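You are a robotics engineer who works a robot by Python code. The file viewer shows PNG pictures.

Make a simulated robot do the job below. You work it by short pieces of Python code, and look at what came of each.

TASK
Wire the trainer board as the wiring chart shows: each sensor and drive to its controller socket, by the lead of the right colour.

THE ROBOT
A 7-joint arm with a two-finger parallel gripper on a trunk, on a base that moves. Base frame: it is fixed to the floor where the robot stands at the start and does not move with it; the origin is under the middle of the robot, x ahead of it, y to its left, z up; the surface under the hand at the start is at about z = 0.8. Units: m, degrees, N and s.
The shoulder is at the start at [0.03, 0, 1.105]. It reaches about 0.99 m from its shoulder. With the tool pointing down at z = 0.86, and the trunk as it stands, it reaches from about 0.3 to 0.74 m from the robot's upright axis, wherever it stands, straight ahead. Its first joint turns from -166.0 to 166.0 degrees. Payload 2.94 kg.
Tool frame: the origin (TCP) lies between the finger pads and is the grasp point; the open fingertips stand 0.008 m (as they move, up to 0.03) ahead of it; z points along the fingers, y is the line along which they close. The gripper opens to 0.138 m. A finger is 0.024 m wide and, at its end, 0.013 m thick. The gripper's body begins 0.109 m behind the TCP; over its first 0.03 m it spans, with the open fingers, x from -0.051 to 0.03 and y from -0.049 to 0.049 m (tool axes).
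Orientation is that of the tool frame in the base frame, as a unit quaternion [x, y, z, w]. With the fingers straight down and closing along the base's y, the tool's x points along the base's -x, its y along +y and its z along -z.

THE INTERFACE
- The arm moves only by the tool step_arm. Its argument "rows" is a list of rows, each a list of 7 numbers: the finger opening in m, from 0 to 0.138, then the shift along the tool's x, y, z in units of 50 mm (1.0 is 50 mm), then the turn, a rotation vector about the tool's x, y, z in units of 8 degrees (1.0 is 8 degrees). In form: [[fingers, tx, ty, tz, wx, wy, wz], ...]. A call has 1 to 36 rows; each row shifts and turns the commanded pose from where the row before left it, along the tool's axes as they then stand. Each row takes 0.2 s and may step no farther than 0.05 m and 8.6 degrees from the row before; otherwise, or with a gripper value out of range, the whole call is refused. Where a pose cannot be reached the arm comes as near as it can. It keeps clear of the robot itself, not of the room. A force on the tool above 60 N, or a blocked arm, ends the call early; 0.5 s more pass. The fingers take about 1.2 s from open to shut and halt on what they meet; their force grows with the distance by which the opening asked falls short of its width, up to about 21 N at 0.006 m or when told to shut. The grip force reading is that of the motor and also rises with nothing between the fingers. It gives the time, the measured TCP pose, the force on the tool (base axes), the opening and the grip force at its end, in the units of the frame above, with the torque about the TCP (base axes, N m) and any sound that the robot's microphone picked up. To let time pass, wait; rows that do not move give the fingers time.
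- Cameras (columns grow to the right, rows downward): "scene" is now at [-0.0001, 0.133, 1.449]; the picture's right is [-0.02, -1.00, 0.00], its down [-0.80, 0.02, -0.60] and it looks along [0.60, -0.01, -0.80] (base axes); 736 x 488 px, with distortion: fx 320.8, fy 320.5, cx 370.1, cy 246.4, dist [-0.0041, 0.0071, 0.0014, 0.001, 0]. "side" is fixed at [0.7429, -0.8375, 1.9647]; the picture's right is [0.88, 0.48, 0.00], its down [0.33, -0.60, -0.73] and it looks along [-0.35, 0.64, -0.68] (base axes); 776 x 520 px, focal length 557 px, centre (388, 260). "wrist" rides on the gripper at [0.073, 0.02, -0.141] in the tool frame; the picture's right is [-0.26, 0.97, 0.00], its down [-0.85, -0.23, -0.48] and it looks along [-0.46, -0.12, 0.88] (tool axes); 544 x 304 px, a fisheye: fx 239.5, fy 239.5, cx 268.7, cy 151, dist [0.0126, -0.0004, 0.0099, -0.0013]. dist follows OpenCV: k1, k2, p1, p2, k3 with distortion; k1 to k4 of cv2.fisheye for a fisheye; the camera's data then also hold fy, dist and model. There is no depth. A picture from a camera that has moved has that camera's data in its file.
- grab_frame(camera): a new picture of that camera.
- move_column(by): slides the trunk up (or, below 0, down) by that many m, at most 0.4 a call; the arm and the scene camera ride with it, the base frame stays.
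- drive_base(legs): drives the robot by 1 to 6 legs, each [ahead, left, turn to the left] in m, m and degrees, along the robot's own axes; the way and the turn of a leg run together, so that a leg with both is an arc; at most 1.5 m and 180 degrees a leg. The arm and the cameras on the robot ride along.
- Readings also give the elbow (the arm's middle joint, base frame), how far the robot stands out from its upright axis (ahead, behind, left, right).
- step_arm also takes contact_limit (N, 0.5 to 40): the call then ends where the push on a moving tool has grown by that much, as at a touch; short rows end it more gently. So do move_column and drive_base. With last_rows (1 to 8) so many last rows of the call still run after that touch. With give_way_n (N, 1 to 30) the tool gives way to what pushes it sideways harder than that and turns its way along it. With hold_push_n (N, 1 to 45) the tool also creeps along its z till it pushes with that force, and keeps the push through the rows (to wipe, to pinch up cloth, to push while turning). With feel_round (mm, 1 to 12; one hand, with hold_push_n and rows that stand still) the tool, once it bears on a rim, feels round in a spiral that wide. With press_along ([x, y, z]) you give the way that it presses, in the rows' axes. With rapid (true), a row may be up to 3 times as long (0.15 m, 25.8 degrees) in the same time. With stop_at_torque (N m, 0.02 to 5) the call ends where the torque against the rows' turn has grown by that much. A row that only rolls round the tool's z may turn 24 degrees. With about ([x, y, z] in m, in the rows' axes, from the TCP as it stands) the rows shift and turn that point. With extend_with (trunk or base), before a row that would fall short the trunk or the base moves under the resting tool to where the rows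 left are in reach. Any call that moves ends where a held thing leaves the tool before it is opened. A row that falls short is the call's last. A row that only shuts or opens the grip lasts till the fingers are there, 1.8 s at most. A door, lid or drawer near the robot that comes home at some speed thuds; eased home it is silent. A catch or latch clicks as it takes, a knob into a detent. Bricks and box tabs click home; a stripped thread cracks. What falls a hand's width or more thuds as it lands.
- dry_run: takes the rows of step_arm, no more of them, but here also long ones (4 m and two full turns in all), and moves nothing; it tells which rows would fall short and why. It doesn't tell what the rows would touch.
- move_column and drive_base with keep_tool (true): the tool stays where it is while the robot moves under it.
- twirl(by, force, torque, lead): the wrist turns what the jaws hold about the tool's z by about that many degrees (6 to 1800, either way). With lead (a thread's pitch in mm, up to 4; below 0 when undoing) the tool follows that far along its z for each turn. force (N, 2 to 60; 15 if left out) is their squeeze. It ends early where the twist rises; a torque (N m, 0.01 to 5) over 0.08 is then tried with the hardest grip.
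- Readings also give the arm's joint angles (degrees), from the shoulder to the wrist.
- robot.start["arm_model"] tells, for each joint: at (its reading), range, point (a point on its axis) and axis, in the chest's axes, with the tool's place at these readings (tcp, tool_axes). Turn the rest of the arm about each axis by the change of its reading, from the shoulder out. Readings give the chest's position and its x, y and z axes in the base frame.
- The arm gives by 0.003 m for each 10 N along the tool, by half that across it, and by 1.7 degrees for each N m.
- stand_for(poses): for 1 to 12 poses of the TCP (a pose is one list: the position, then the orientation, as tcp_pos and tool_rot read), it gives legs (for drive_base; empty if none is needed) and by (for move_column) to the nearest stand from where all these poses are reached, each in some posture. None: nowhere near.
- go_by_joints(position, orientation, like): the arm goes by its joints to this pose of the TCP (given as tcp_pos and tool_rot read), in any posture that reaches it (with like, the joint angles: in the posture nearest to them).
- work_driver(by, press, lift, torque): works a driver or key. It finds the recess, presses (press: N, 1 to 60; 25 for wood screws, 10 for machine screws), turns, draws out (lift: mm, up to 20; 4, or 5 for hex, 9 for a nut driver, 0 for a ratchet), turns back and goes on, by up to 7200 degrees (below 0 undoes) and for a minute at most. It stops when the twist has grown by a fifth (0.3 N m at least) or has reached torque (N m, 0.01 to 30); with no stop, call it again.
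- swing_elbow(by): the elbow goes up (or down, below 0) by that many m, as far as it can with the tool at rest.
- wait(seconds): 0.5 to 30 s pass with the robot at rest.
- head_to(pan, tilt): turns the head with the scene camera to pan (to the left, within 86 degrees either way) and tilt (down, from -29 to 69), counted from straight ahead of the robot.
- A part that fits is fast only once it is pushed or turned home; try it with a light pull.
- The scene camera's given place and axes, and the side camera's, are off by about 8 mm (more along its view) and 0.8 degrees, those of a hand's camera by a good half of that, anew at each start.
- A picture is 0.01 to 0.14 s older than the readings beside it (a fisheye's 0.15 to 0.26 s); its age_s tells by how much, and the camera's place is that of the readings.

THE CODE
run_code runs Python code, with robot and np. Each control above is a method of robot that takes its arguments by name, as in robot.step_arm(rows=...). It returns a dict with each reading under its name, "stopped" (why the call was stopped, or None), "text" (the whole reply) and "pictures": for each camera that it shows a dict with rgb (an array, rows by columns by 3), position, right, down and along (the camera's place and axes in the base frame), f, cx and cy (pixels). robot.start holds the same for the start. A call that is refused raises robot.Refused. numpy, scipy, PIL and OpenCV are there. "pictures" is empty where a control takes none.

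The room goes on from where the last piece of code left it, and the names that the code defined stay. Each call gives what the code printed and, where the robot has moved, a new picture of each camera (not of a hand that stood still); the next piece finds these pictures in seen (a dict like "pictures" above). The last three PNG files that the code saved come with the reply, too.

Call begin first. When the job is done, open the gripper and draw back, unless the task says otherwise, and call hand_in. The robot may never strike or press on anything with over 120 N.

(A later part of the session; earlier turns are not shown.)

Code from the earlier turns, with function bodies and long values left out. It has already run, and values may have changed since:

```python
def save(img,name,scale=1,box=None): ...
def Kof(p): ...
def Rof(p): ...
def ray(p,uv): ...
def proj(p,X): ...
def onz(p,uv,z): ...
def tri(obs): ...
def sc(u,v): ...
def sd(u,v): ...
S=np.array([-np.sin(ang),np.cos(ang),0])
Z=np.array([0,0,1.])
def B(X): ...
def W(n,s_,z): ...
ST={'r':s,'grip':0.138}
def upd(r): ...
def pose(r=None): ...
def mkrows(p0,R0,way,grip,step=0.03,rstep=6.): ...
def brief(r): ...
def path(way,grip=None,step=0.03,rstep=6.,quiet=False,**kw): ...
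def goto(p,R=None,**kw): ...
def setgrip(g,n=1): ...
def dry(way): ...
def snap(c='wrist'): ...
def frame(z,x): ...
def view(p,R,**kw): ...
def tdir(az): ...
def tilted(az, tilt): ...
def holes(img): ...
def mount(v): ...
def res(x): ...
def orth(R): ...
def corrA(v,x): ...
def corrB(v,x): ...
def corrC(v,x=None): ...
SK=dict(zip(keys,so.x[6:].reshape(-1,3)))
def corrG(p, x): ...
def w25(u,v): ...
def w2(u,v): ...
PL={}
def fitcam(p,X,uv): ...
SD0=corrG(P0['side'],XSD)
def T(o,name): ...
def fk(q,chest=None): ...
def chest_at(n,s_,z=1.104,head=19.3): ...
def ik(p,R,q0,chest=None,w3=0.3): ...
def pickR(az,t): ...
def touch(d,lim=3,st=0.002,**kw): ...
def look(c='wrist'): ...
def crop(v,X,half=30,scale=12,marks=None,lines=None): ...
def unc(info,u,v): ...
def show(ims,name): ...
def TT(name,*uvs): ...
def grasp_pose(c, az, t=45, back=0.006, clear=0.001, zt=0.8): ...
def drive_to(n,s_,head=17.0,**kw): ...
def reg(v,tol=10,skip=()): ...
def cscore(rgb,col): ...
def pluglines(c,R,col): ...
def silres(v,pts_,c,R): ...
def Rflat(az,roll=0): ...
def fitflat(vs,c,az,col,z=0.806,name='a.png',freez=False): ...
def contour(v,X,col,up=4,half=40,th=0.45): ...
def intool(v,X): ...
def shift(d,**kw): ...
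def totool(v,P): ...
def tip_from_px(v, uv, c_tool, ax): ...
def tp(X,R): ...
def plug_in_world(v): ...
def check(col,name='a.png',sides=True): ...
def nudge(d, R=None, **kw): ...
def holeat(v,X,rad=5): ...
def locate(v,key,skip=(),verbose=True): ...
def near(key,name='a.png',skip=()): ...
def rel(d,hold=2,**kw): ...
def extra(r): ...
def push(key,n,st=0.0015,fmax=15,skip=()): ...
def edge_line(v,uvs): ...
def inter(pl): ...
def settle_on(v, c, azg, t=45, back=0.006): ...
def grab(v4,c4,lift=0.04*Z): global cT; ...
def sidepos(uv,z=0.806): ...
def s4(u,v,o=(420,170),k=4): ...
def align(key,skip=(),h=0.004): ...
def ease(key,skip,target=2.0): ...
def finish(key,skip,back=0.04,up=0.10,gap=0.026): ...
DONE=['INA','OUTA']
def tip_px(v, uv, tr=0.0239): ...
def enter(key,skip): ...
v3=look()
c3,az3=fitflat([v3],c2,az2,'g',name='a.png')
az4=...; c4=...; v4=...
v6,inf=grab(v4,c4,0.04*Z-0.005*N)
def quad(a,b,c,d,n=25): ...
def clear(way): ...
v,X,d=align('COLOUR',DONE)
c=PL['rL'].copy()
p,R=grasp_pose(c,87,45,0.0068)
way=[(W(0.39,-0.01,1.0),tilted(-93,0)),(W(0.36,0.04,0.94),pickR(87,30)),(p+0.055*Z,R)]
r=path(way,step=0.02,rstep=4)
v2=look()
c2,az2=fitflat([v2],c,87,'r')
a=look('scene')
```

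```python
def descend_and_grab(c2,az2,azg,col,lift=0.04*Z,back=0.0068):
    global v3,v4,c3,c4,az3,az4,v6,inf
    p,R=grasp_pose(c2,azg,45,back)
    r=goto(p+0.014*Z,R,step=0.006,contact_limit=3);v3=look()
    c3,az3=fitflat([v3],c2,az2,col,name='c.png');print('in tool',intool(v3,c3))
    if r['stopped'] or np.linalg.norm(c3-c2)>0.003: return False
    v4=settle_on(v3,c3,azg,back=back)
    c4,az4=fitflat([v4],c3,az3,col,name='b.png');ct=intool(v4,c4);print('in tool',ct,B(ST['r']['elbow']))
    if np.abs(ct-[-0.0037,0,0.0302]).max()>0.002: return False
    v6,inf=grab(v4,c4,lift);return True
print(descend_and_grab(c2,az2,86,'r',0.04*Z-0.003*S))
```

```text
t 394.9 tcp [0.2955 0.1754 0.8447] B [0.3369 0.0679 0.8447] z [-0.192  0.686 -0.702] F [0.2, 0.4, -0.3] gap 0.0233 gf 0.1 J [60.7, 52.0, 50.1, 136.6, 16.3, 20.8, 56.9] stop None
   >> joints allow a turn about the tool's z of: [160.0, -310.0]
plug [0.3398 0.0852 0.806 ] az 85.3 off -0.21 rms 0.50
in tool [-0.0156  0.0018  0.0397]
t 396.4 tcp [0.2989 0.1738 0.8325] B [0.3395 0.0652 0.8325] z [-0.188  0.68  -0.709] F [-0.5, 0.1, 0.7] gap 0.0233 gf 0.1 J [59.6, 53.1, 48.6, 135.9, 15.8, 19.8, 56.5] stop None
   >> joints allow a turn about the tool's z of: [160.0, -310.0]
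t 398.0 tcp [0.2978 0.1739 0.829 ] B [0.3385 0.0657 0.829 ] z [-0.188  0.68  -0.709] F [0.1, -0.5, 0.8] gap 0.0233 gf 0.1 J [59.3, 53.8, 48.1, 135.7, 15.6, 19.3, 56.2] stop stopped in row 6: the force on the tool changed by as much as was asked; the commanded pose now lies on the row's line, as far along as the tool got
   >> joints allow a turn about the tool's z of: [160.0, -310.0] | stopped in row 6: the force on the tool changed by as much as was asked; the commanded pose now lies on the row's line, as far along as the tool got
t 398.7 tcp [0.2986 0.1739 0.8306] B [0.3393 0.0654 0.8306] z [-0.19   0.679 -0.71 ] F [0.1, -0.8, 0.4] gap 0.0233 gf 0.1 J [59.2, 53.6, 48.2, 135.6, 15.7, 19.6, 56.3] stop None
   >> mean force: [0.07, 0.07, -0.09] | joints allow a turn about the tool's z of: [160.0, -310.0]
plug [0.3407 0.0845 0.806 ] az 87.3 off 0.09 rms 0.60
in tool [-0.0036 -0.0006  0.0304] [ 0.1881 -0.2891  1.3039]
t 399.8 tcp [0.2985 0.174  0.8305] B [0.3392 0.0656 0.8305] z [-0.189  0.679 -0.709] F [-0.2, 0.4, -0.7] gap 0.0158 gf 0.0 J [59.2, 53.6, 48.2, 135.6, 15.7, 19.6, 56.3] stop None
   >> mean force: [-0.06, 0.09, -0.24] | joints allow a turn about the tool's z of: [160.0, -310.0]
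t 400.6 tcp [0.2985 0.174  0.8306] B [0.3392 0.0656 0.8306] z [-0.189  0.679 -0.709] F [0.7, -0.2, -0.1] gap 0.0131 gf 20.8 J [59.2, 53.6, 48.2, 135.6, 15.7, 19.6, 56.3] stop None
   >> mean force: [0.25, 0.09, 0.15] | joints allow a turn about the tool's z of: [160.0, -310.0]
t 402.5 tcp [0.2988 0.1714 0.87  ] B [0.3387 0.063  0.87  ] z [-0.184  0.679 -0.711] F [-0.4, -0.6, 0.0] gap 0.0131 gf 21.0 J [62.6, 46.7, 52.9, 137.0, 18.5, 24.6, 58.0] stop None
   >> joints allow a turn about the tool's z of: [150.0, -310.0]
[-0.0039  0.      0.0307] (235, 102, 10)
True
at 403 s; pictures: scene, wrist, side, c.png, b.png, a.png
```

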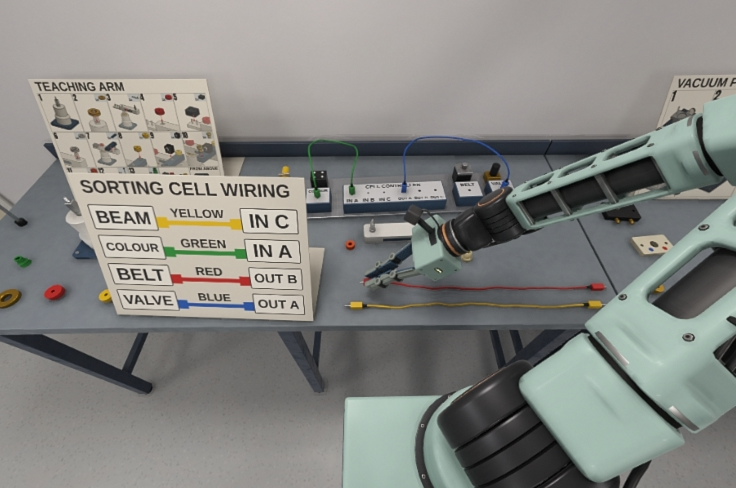

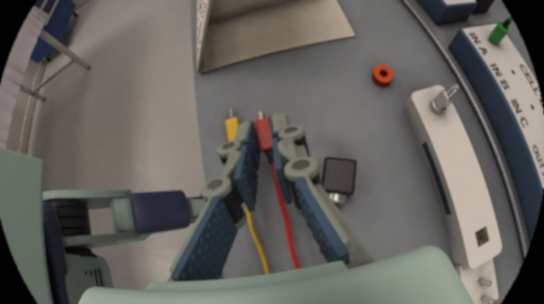

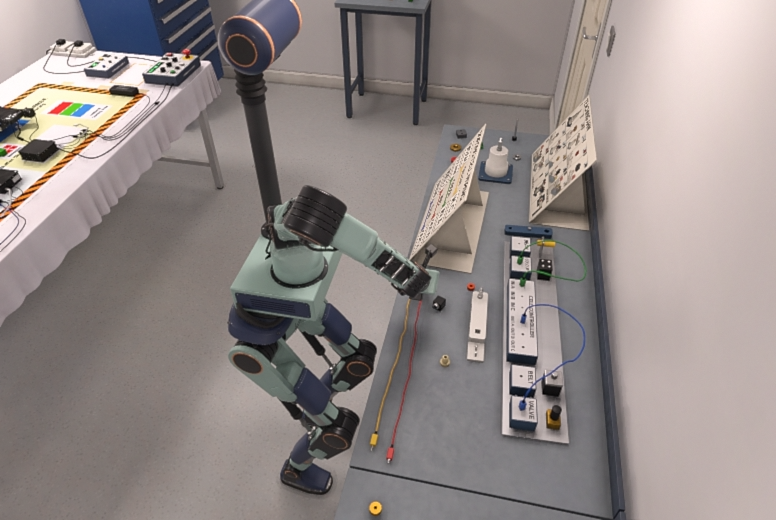

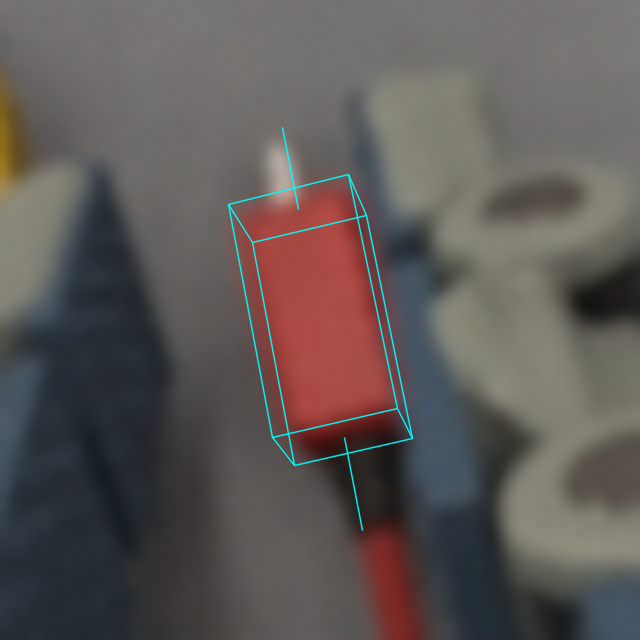

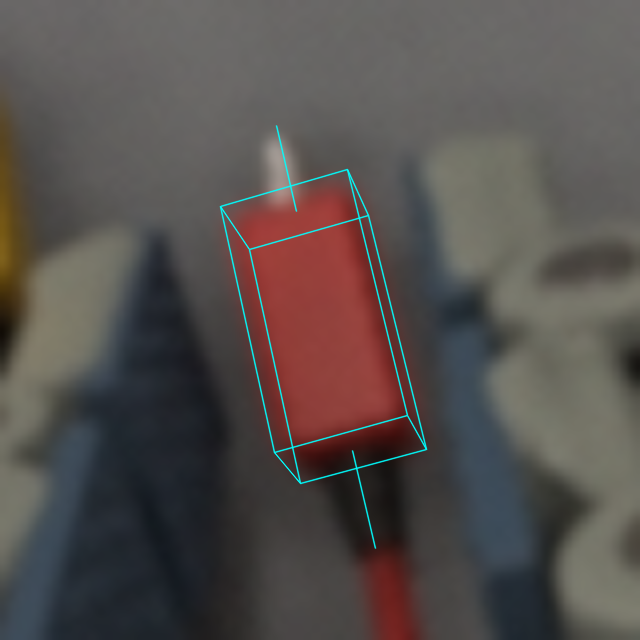

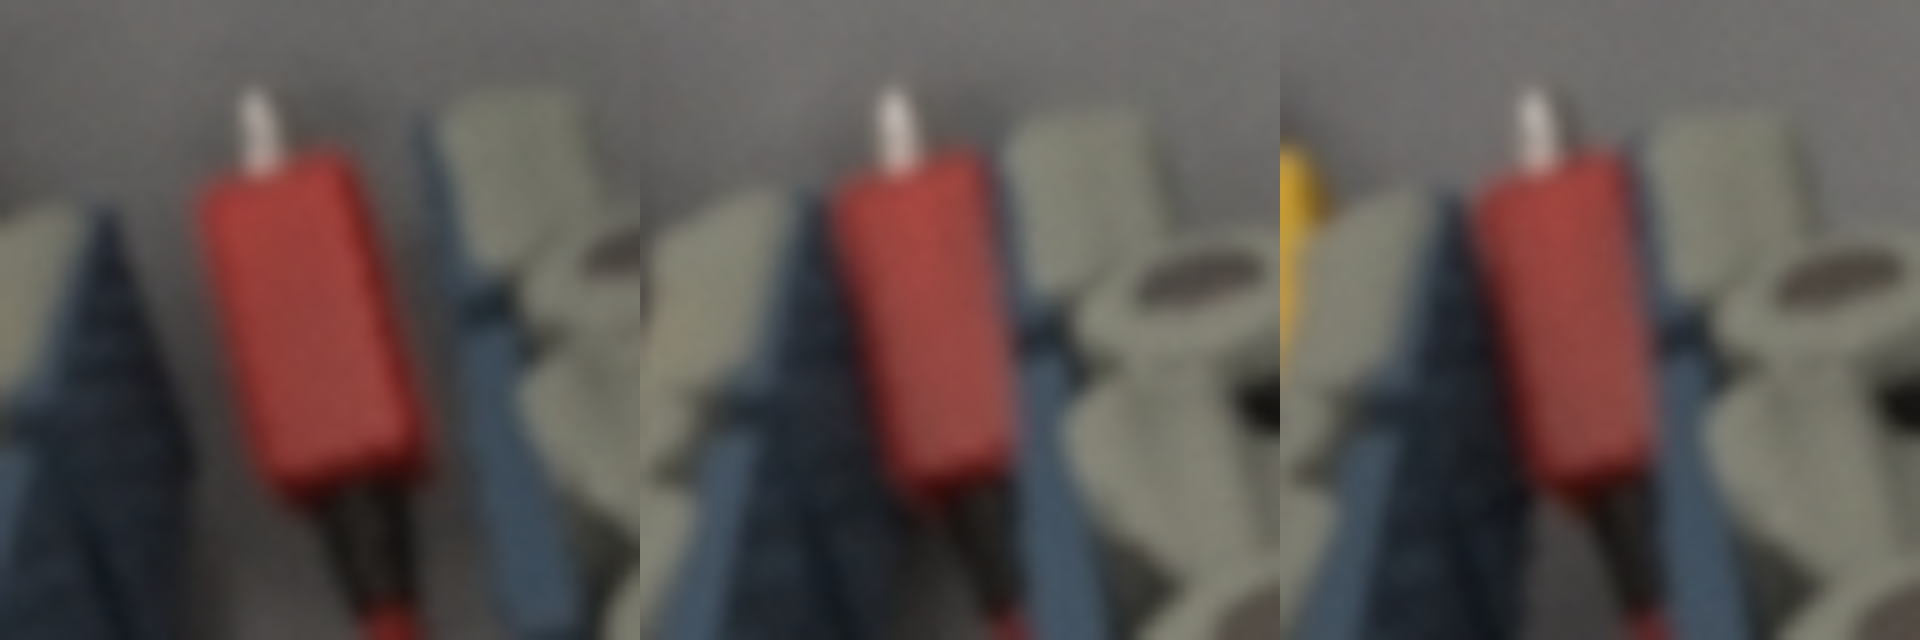

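```python
TIP=tip_px(v6,unc(inf,260,90),0.024);print(TIP)
way=[tp(W(0.345,0.075,0.93),pickR(86,38)),tp(W(0.36,-0.02,1.02),pickR(86,15)),tp(W(0.39,-0.13,1.06),tilted(-90,10)),tp(W(0.47,-0.19,1.05),tilted(-60,25))]
clear(way);dry(way)
r=path(way,step=0.012,rstep=3);print(B(r['elbow']))
a=look('side');save(a['rgb'],'b.png',4,(350,220,620,490))
```

```text
[ 0.0117 -0.001   0.0457]
chart 0.120 wall 0.450
chart 0.143 wall 0.428
chart 0.220 wall 0.393
chart 0.252 wall 0.345
every row is in reach
t 412.2 tcp [ 0.5013 -0.0161  1.0962] B [ 0.4678 -0.1809  1.0962] z [ 0.324 -0.272 -0.906] F [-0.7, 0.2, 0.5] gap 0.0131 gf 20.6 J [71.6, 14.1, 75.5, 110.9, -42.1, 58.9, 80.3] stop None
   >> joints allow a turn about the tool's z of: [100.0, -270.0]
[ 0.076  -0.1182  1.4545]
at 413 s; pictures: scene, wrist, side, b.png
```

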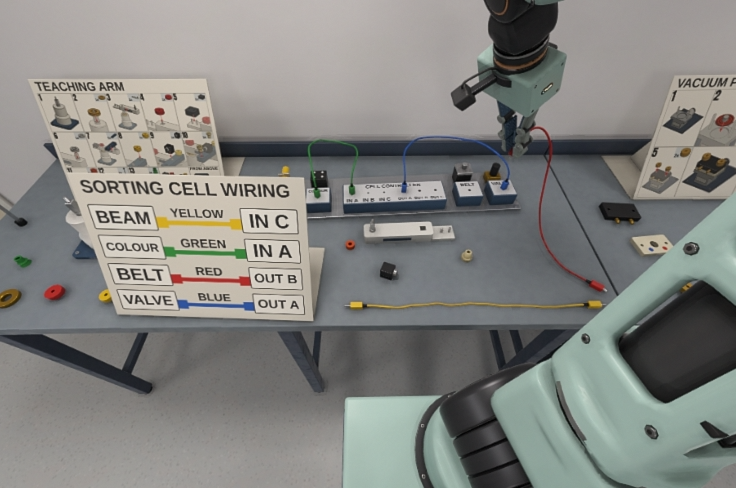

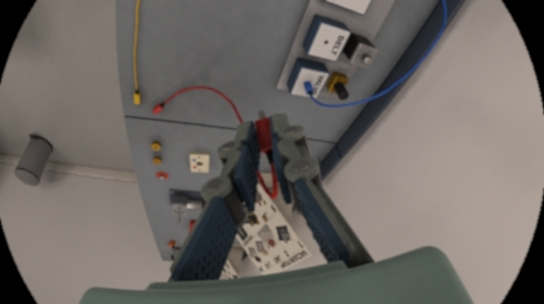

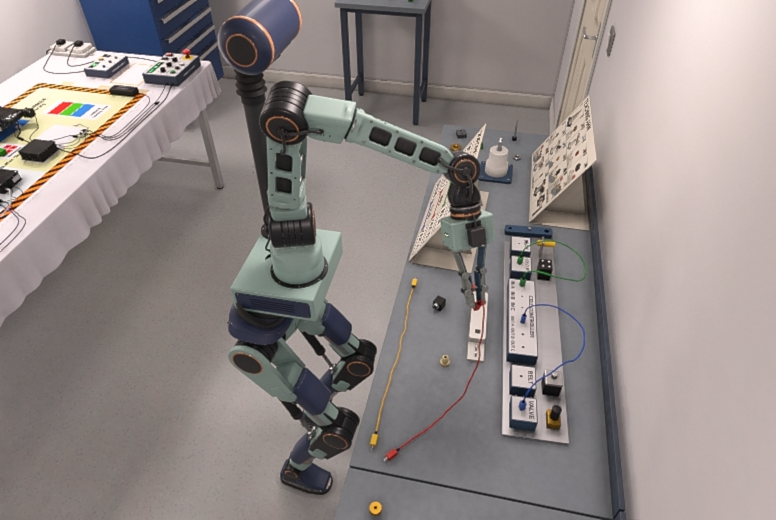

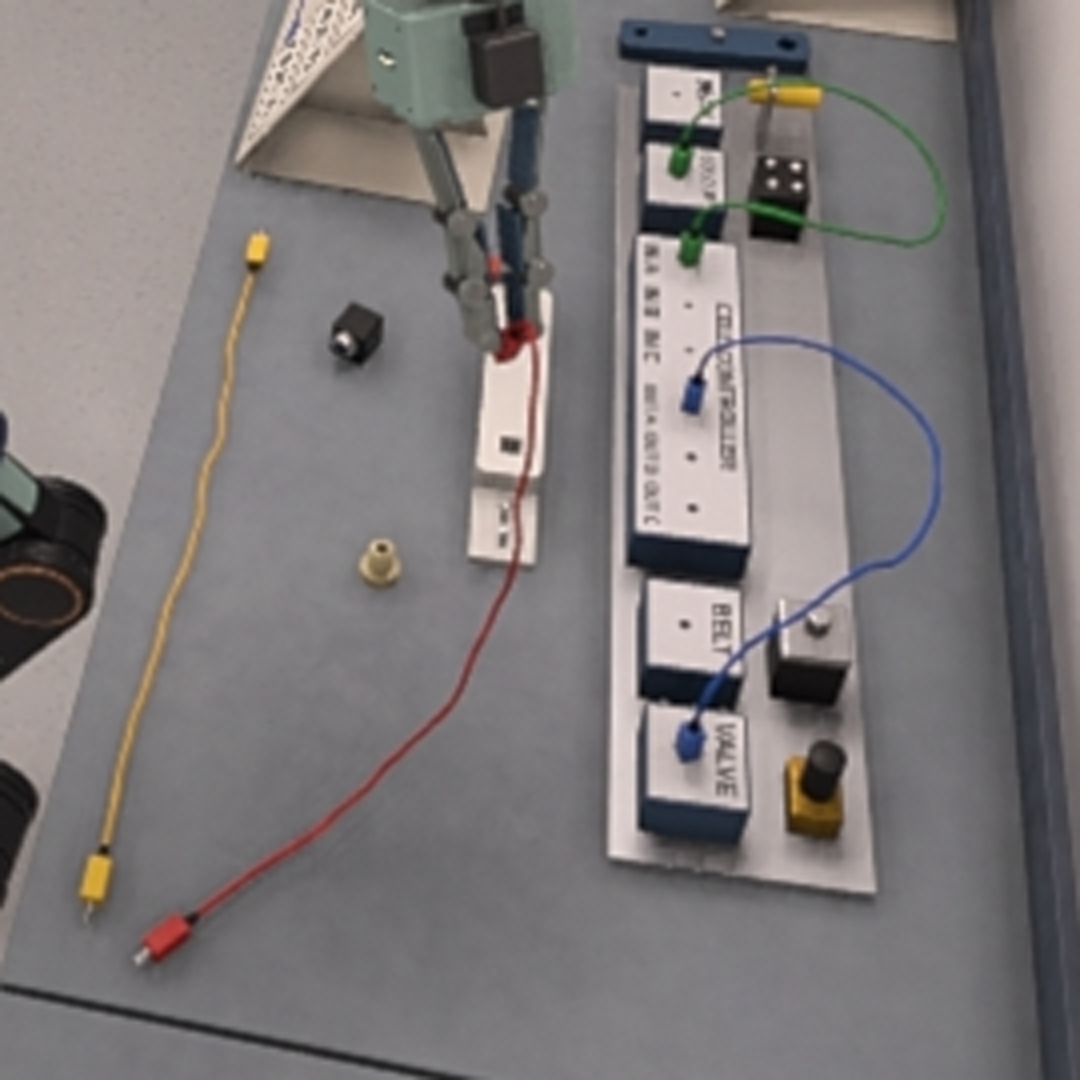

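```python
way=[tp(W(0.55,-0.14,1.01),tilted(-25,38)),tp(W(0.595,-0.08,0.94),tilted(10,45)),tp(SK['OUTB']+0.045*Z,tilted(10,45))]
clear(way);dry(way)
r=path(way,step=0.01,rstep=2.5);print(B(r['elbow']))
r=path([tp(SK['OUTB']+0.02*Z,tilted(10,45))],step=0.006,contact_limit=3)
v,X,d=near('OUTB',skip=DONE)
a=look('side');save(a['rgb'],'b.png',4,(350,220,620,490))
```

```text
chart 0.219 wall 0.297
chart 0.219 wall 0.264
chart 0.230 wall 0.249
every row is in reach
t 420.6 tcp [0.5767 0.1275 0.9301] B [ 0.5864 -0.0703  0.9301] z [ 0.613  0.342 -0.712] F [0.2, 0.0, 0.2] gap 0.0131 gf 20.7 J [61.7, 48.6, 65.9, 125.7, -127.8, 24.8, 87.8] stop None
   >> joints allow a turn about the tool's z of: [130.0, -300.0]
[ 0.1701 -0.2709  1.3325]
t 422.0 tcp [0.5765 0.1263 0.9071] B [ 0.5858 -0.0713  0.9071] z [ 0.621  0.342 -0.705] F [-0.2, -0.1, -0.6] gap 0.0131 gf 21.1 J [61.5, 54.5, 65.5, 126.1, -133.9, 29.0, 89.3] stop None
   >> joints allow a turn about the tool's z of: [130.0, -300.0]
seen ['INB', 'INC', 'OUTB', 'OUTC', 'BELT'] off [-0.   0.3 -0.2] socket-tip mm [  1.1   1.7 -20.8] res 0.30
mean F [-0.21, 0.39, -0.12]
at 423 s; pictures: scene, wrist, side, a.png, b.png
```

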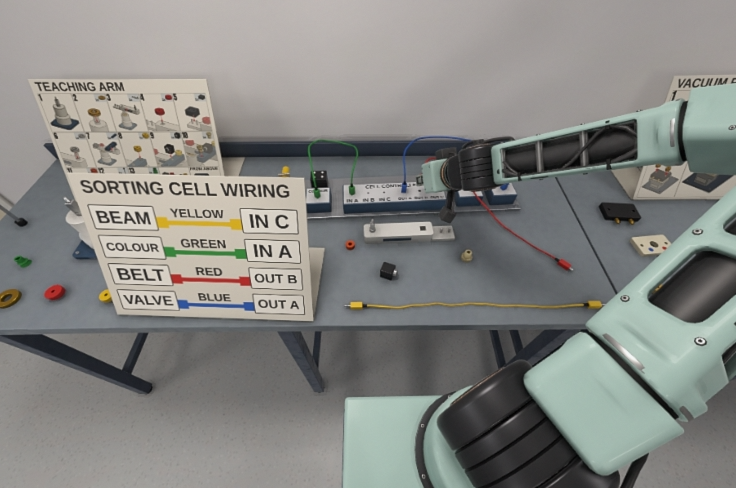

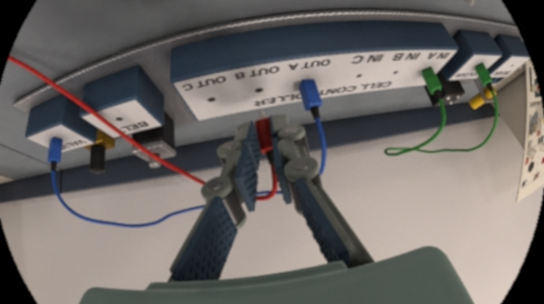

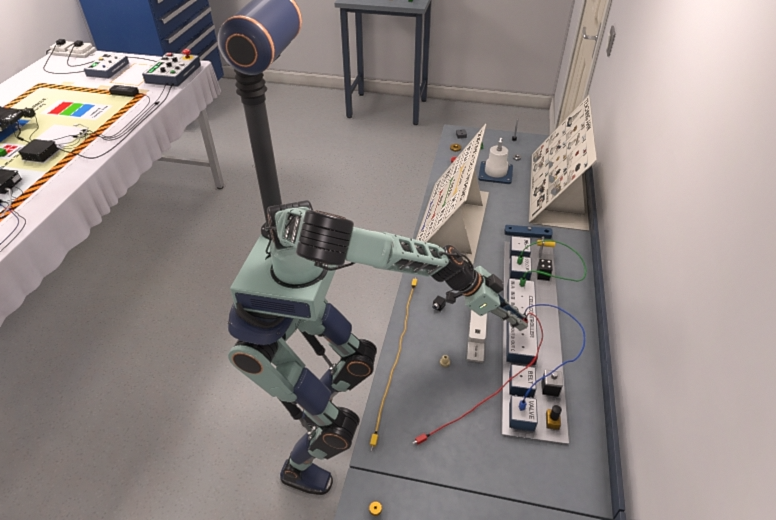

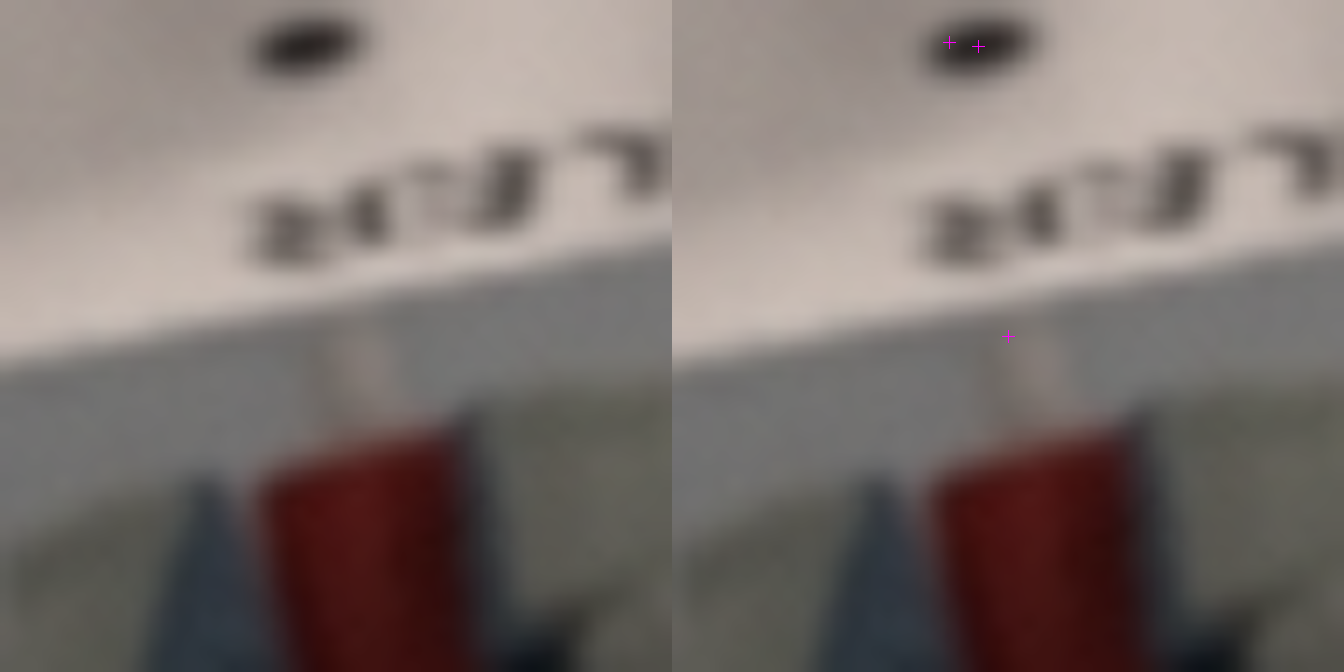

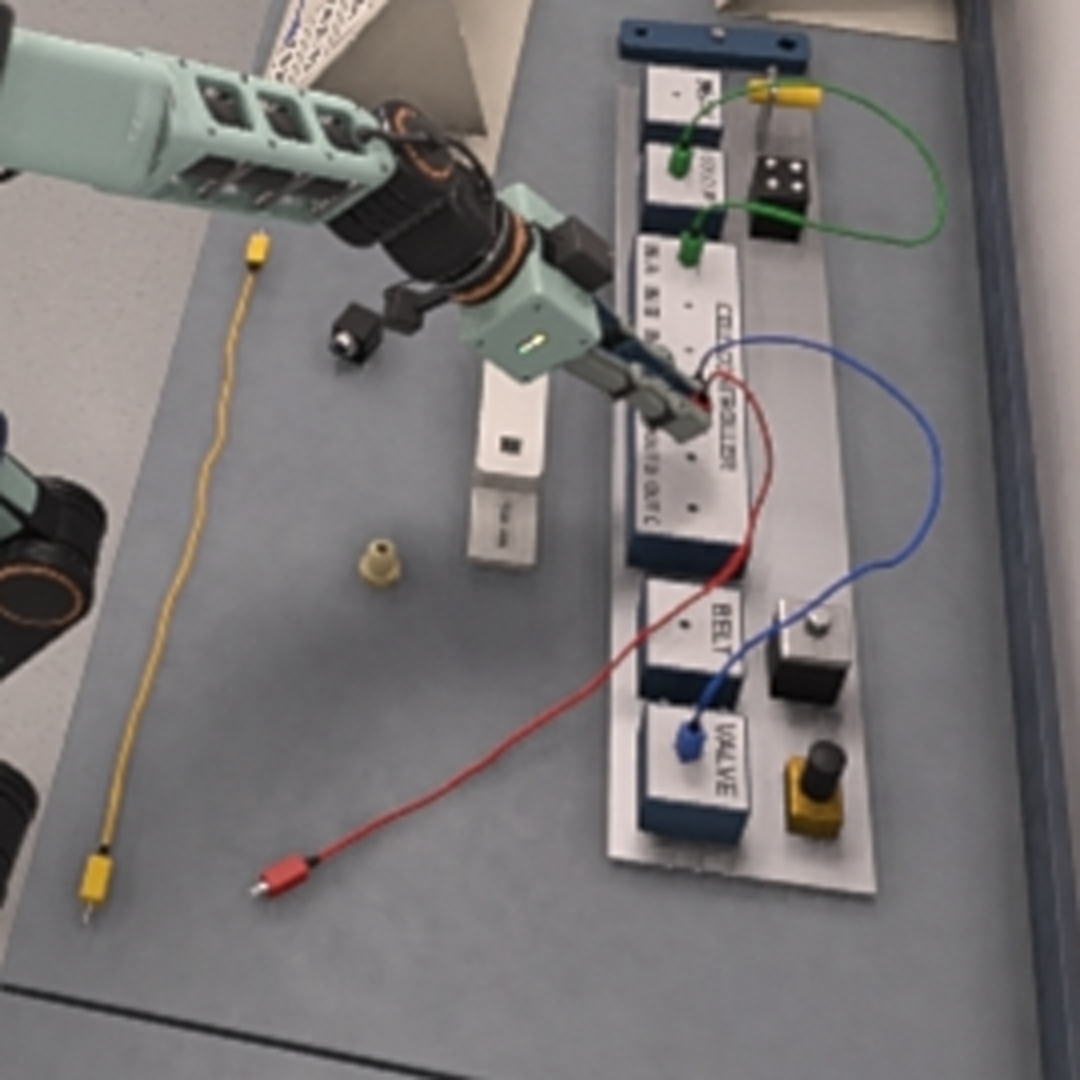

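```python
_,i14=crop(v,totool(v,TIP),24,14)
TIP=tip_px(v,unc(i14,342,333),0.0239);print(TIP)
def align(key,skip=(),h=0.004):
    v=look();X,d=locate(v,key,skip)
    if -d[2]>h+0.003:
        nudge(d+h*Z,step=0.005,quiet=True,contact_limit=3);v=look();X,d=locate(v,key,skip)
    for i in range(4):
        if np.hypot(*d[:2])<0.0005: break
        rel(0.6*d*[1,1,0],hold=1);v=look();X,d=locate(v,key,skip)
    tip=totool(v,TIP)
    show([crop(v,tip,24,14)[0],crop(v,tip,24,14,marks=[tip,X,tip+d[2]*Z])[0]],'a.png')
    print(ST['r']['joint angles'],B(ST['r']['elbow']))
    return v,X,d
v,X,d=align('OUTB',DONE)
if np.hypot(*d[:2])<0.0008: v=enter('OUTB',DONE)
```

```text
[ 0.0118 -0.0006  0.0456]
seen ['INB', 'INC', 'OUTB', 'OUTC', 'BELT'] off [ 0.   0.3 -0.2] socket-tip mm [  1.3   1.4 -20.8] res 0.32
seen ['INB', 'INC', 'OUTB', 'OUTC', 'BELT'] off [-0.3  1.2  0.2] socket-tip mm [-0.  -0.3 -4.8] res 0.59
[60.8, 57.7, 64.8, 125.8, -136.6, 31.0, 89.8] [ 0.1913 -0.2967  1.288 ]
t 427.2 tcp [0.5776 0.1284 0.885 ] B [ 0.5876 -0.0697  0.885 ] z [ 0.622  0.344 -0.704] F [0.5, 0.4, 1.5] gap 0.0131 gf 20.9 J [60.7, 59.1, 64.5, 125.6, -137.9, 31.7, 89.9] stop None
   >> joints allow a turn about the tool's z of: [130.0, -300.0]
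depth [-0.7 -0.6  2.1] F [0.5 0.3 1.9] z 0.8845 
seen ['INB', 'INC', 'OUTC', 'BELT'] off [-0.  -0.3 -0.1] socket-tip mm [-0.7 -0.6  2.1] res 0.39
depth [-0.8 -0.7  3.3] F [-1.4  0.   4.4] z 0.8828 
depth [-0.8 -0.7  3.5] F [-0.1 -0.1  4.7] z 0.8826 
depth [-0.8 -0.6  4.6] F [-0.1  0.4  6.2] z 0.8819 
depth [-0.8 -0.5  5. ] F [-0.3 -0.   8.2] z 0.8814 
depth [-0.8 -0.5  5.5] F [0.1 0.3 9.4] z 0.8803 
depth [-0.7 -0.5  5.9] F [ 1.   0.7 11. ] z 0.8798 
depth [-0.8 -0.4  8.8] F [0.3 0.5 8.6] z 0.8775 heard: snap
depth [-0.8 -0.5 10.1] F [ 0.   0.3 10.3] z 0.876 
depth [-0.8 -0.4 10.1] F [-0.3  0.1 13.1] z 0.8759 
depth [-0.8 -0.4 10.2] F [-0.8 -0.  14.6] z 0.8758 
depth [-0.9 -0.3 10.2] F [-1.4 -0.2 18.7] z 0.8757 
[60.8, 61.5, 64.1, 125.9, -141.8, 33.4, 91.3] [ 0.1952 -0.3047  1.2631]
at 440 s; pictures: scene, wrist, side, a.png, b.png
```

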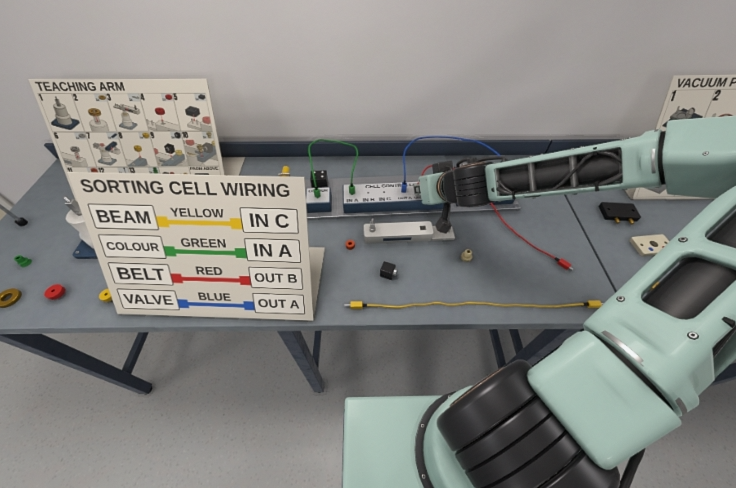

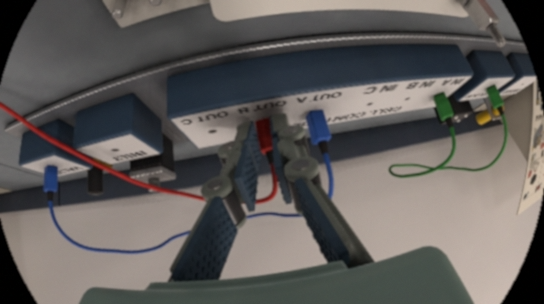

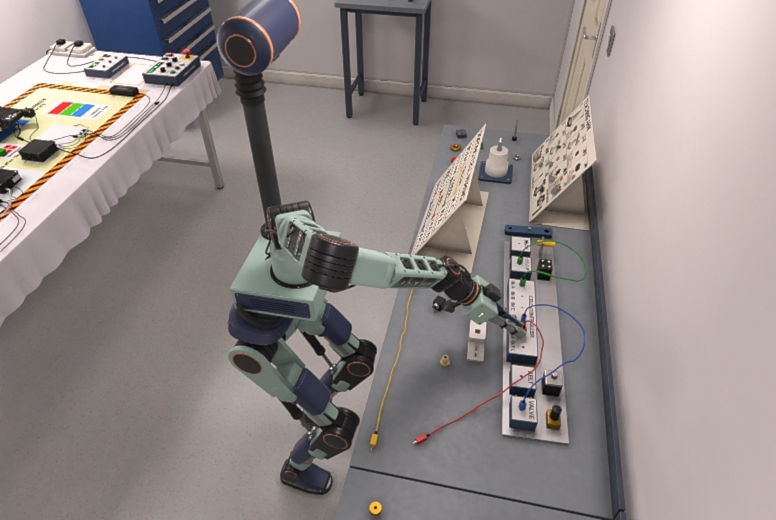

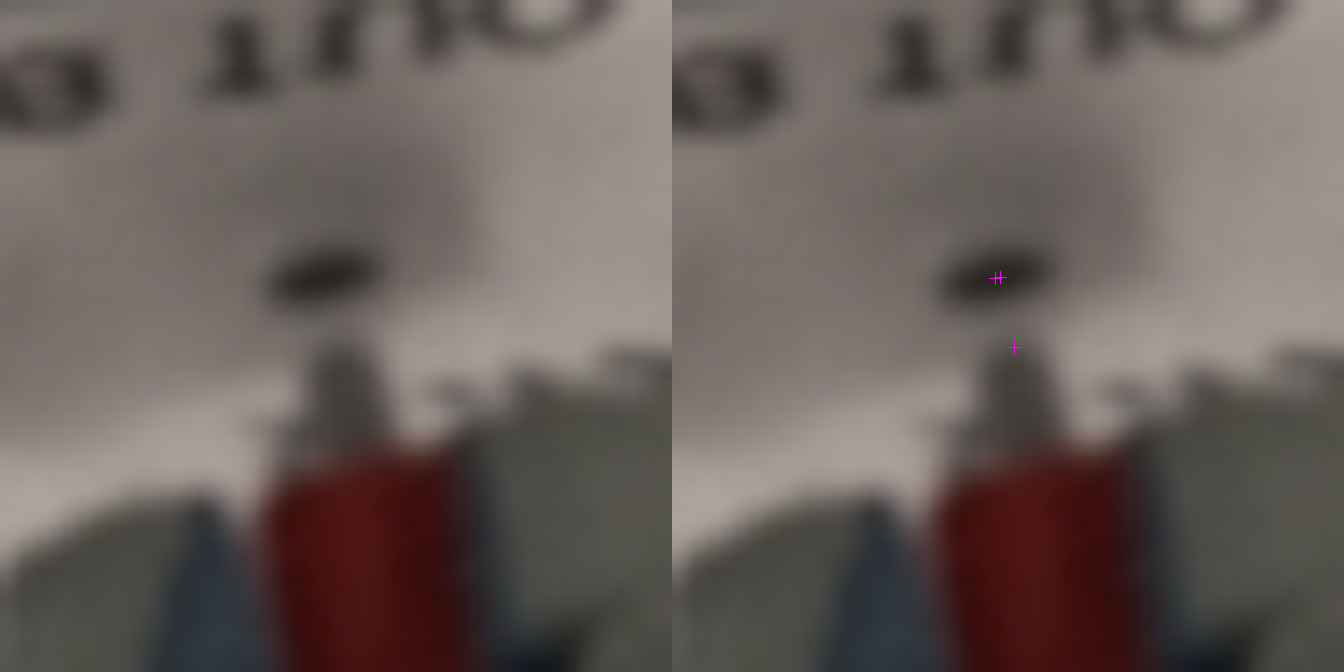

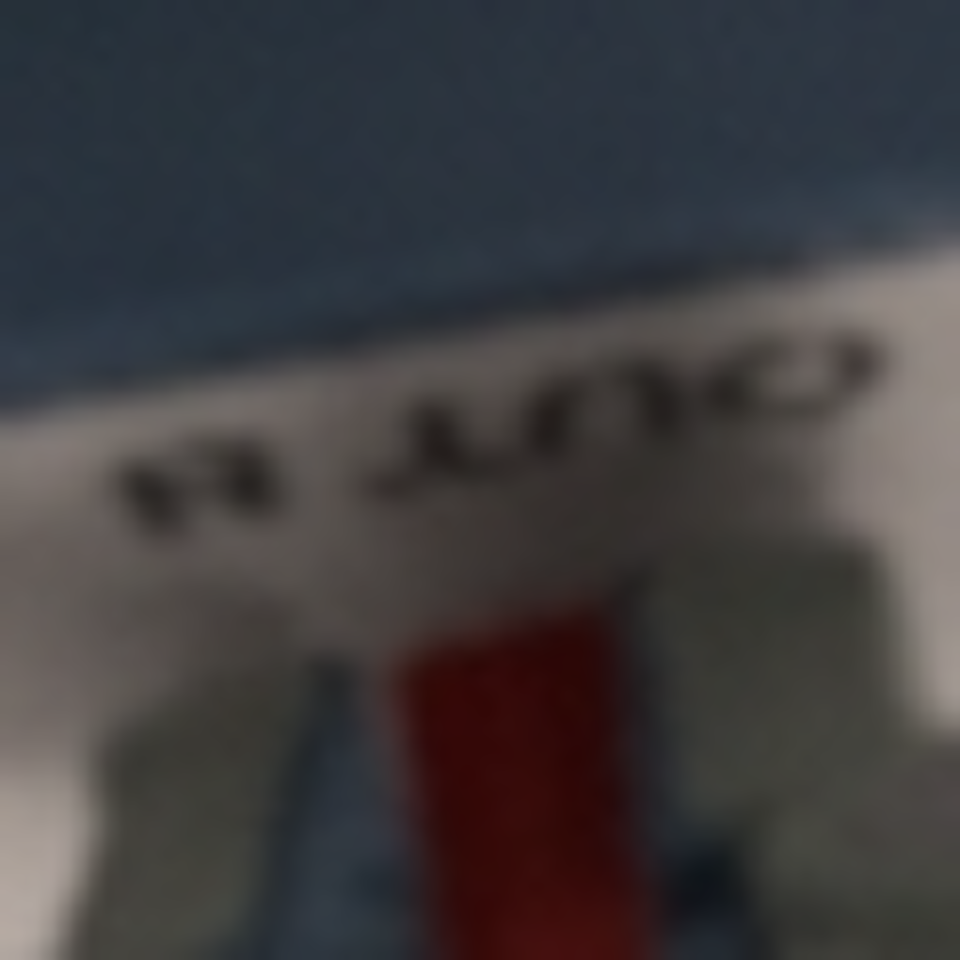

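```python
v=finish('OUTB',DONE,back=0.06,up=0.08,gap=0.021);DONE.append('OUTB')
a=look('side');b=look('scene')
def colblob(v,X,col,half=25):
    ct=contour(v,X,col,half=half);return ct.mean(0)
c=onz(SD0,(421,438.5),0.806);print(B(c))
ims=[crop(a,c,20,15),crop(b,c,20,15)];show([i[0] for i in ims],'b.png');print([i[1] for i in ims])
```

```text
depth [-0.8 -0.3 10.2] F [ 0.3  0.1 12.7] z 0.8758 
depth [-0.8 -0.3 10.3] F [1.1 0.2 6.6] z 0.876 
depth [-0.7 -0.3 10.2] F [1.5 0.4 3.2] z 0.8761 
depth [-0.7 -0.3 10.2] F [ 3.4  0.9 -1.2] z 0.8761 
depth [-0.6 -0.3 10.2] F [ 3.7  1.1 -3.1] z 0.8762 
depth [-0.7 -0.3 10.2] F [-0.   0.5 -2. ] z 0.8762 
depth [-0.8 -0.3 10.3] F [-0.6 -0.2  2.1] z 0.8761 
t 447.2 tcp [0.5775 0.1294 0.8744] B [ 0.5878 -0.0687  0.8744] z [ 0.62   0.343 -0.705] F [-0.2, 0.4, 0.1] gap 0.0213 gf 0.4 J [60.3, 60.4, 63.8, 125.5, -139.6, 32.4, 90.5] stop None
   >> mean force: [0.02, -0.12, 1.04] | joints allow a turn about the tool's z of: [130.0, -300.0]
t 449.3 tcp [0.5399 0.1078 0.9205] B [ 0.5452 -0.0767  0.9205] z [ 0.622  0.345 -0.703] F [-0.4, -0.7, -0.2] gap 0.0213 gf 0.2 J [68.5, 50.6, 69.5, 133.3, -135.4, 28.6, 92.1] stop None
   >> joints allow a turn about the tool's z of: [130.0, -300.0]
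t 451.2 tcp [0.5401 0.1091 1.0048] B [ 0.5458 -0.0755  1.0048] z [ 0.621  0.342 -0.705] F [0.5, 0.1, -0.3] gap 0.0213 gf 0.1 J [72.9, 29.4, 73.0, 131.1, -114.9, 11.4, 85.6] stop None
   >> joints allow a turn about the tool's z of: [110.0, -310.0]
[ 0.387  -0.3794  0.806 ]
[(401, 418, 15), (544, 244, 15)]
at 452 s; pictures: scene, wrist, side, a.png, b.png
```

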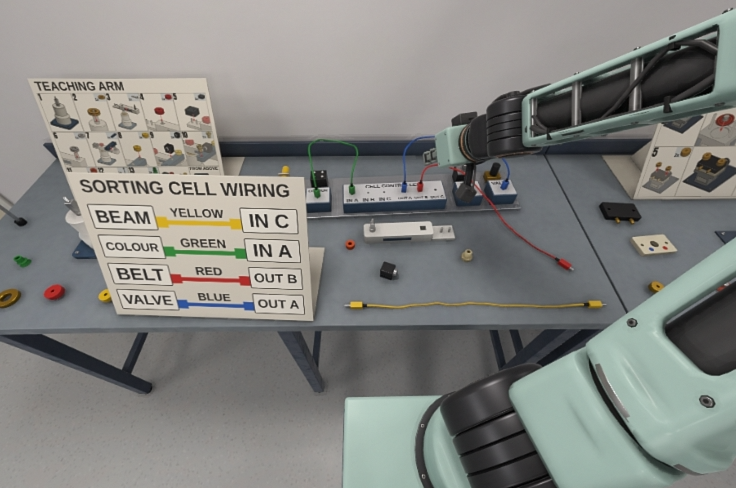

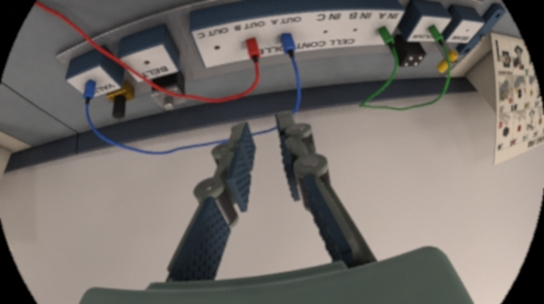

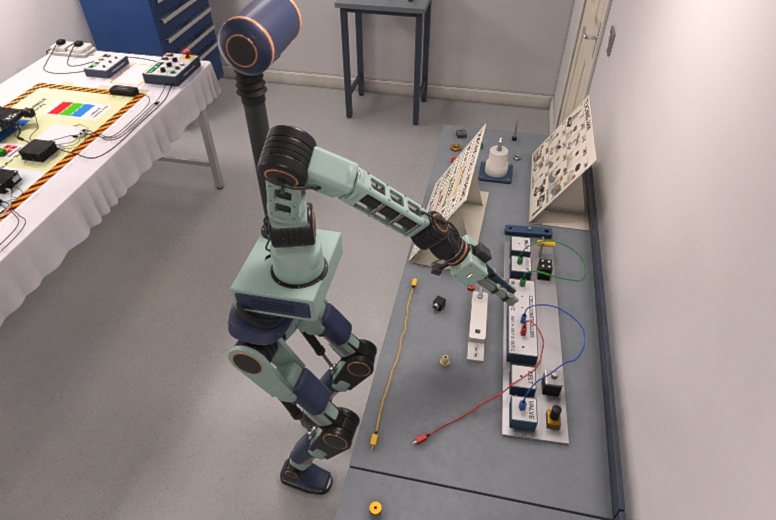

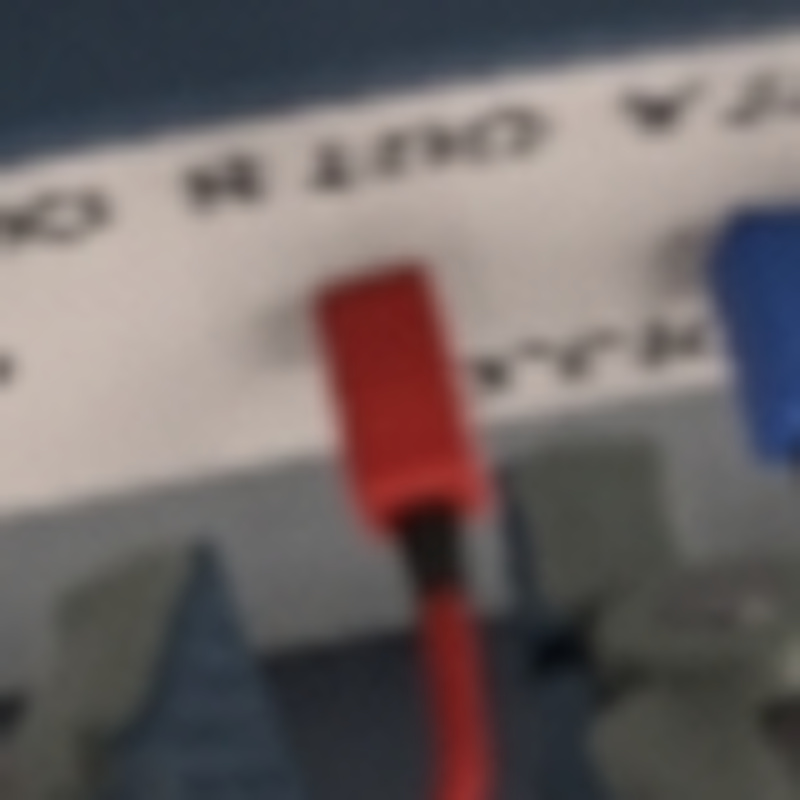

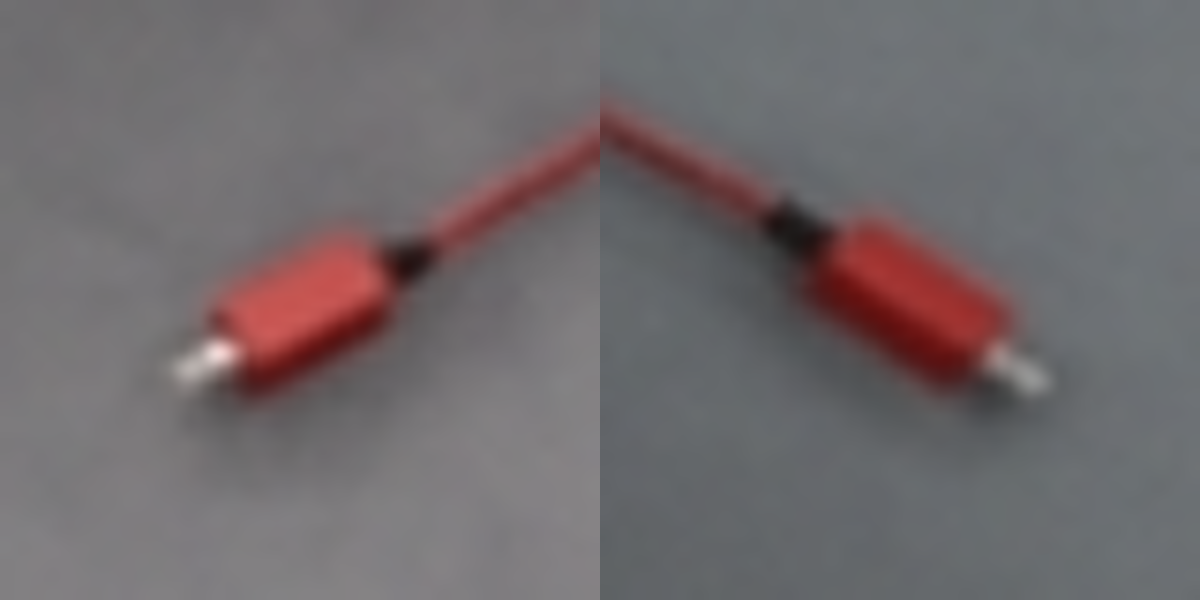

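```python
i0,i1=ims[0][1],ims[1][1]
t1=T([(a,unc(i0,172,378)),(b,unc(i1,1052-600,388))],'tip');t0=T([(a,unc(i0,432,248)),(b,unc(i1,768-600,213))],'boot')
dd=B(t1-t0);azp=np.degrees(np.arctan2(dd[1],dd[0]));print(azp,np.degrees(np.arctan2(dd[2],np.hypot(*dd[:2]))))
c=(t0+t1)/2;c[2]=0.806
p,R=grasp_pose(c,azp,45,0.0068)
way=[(W(0.50,-0.2,1.05),tilted(20,10)),(W(0.44,-0.33,1.0),pickR(azp,5)),(p+0.11*Z,R)]
dry(way)
r=path(way,step=0.02,rstep=4);print(B(r['elbow']))
setgrip(0.03)
v1=look()
r=goto(p+0.055*Z,R,step=0.01,contact_limit=3);v2=look()
c2,az2=fitflat([v1,v2],c,azp,'r',freez=True)
```

```text
tip [ 0.369  -0.3942  0.8088] [array([ 0.3, -0.1]), array([0.2, 0.3])]
boot [ 0.405  -0.3653  0.8064] [array([ 0.3, -0.1]), array([0.2, 0.2])]
-141.18054426533803 2.9725382456428293
every row is in reach
t 458.6 tcp [ 0.5035 -0.2155  0.9377] B [ 0.404  -0.3698  0.9377] z [-0.375 -0.604 -0.704] F [-0.3, -0.6, -0.4] gap 0.0213 gf 0.0 J [-17.3, 68.2, -66.4, 83.1, -163.9, -71.4, 98.1] stop None
   >> joints allow a turn about the tool's z of: [100.0, -270.0]
[0.3546 0.0224 1.2292]
t 459.1 tcp [ 0.5035 -0.2156  0.9377] B [ 0.4039 -0.3699  0.9377] z [-0.373 -0.608 -0.701] F [1.1, -0.6, -0.2] gap 0.0301 gf 0.1 J [-17.2, 68.2, -66.4, 83.1, -163.9, -71.4, 98.2] stop None
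   >> mean force: [-0.04, -0.32, -0.16] | joints allow a turn about the tool's z of: [100.0, -270.0]
t 462.1 tcp [ 0.4996 -0.2123  0.8841] B [ 0.4014 -0.3655  0.8841] z [-0.37  -0.604 -0.706] F [-0.5, -0.3, -0.6] gap 0.0301 gf 0.2 J [-19.5, 78.2, -71.6, 84.3, -151.7, -69.9, 93.9] stop None
   >> joints allow a turn about the tool's z of: [100.0, -270.0]
plug [ 0.3864 -0.3812  0.8015] az -141.4 off 0.49 rms 0.55
at 463 s; pictures: scene, wrist, side, a.png
```

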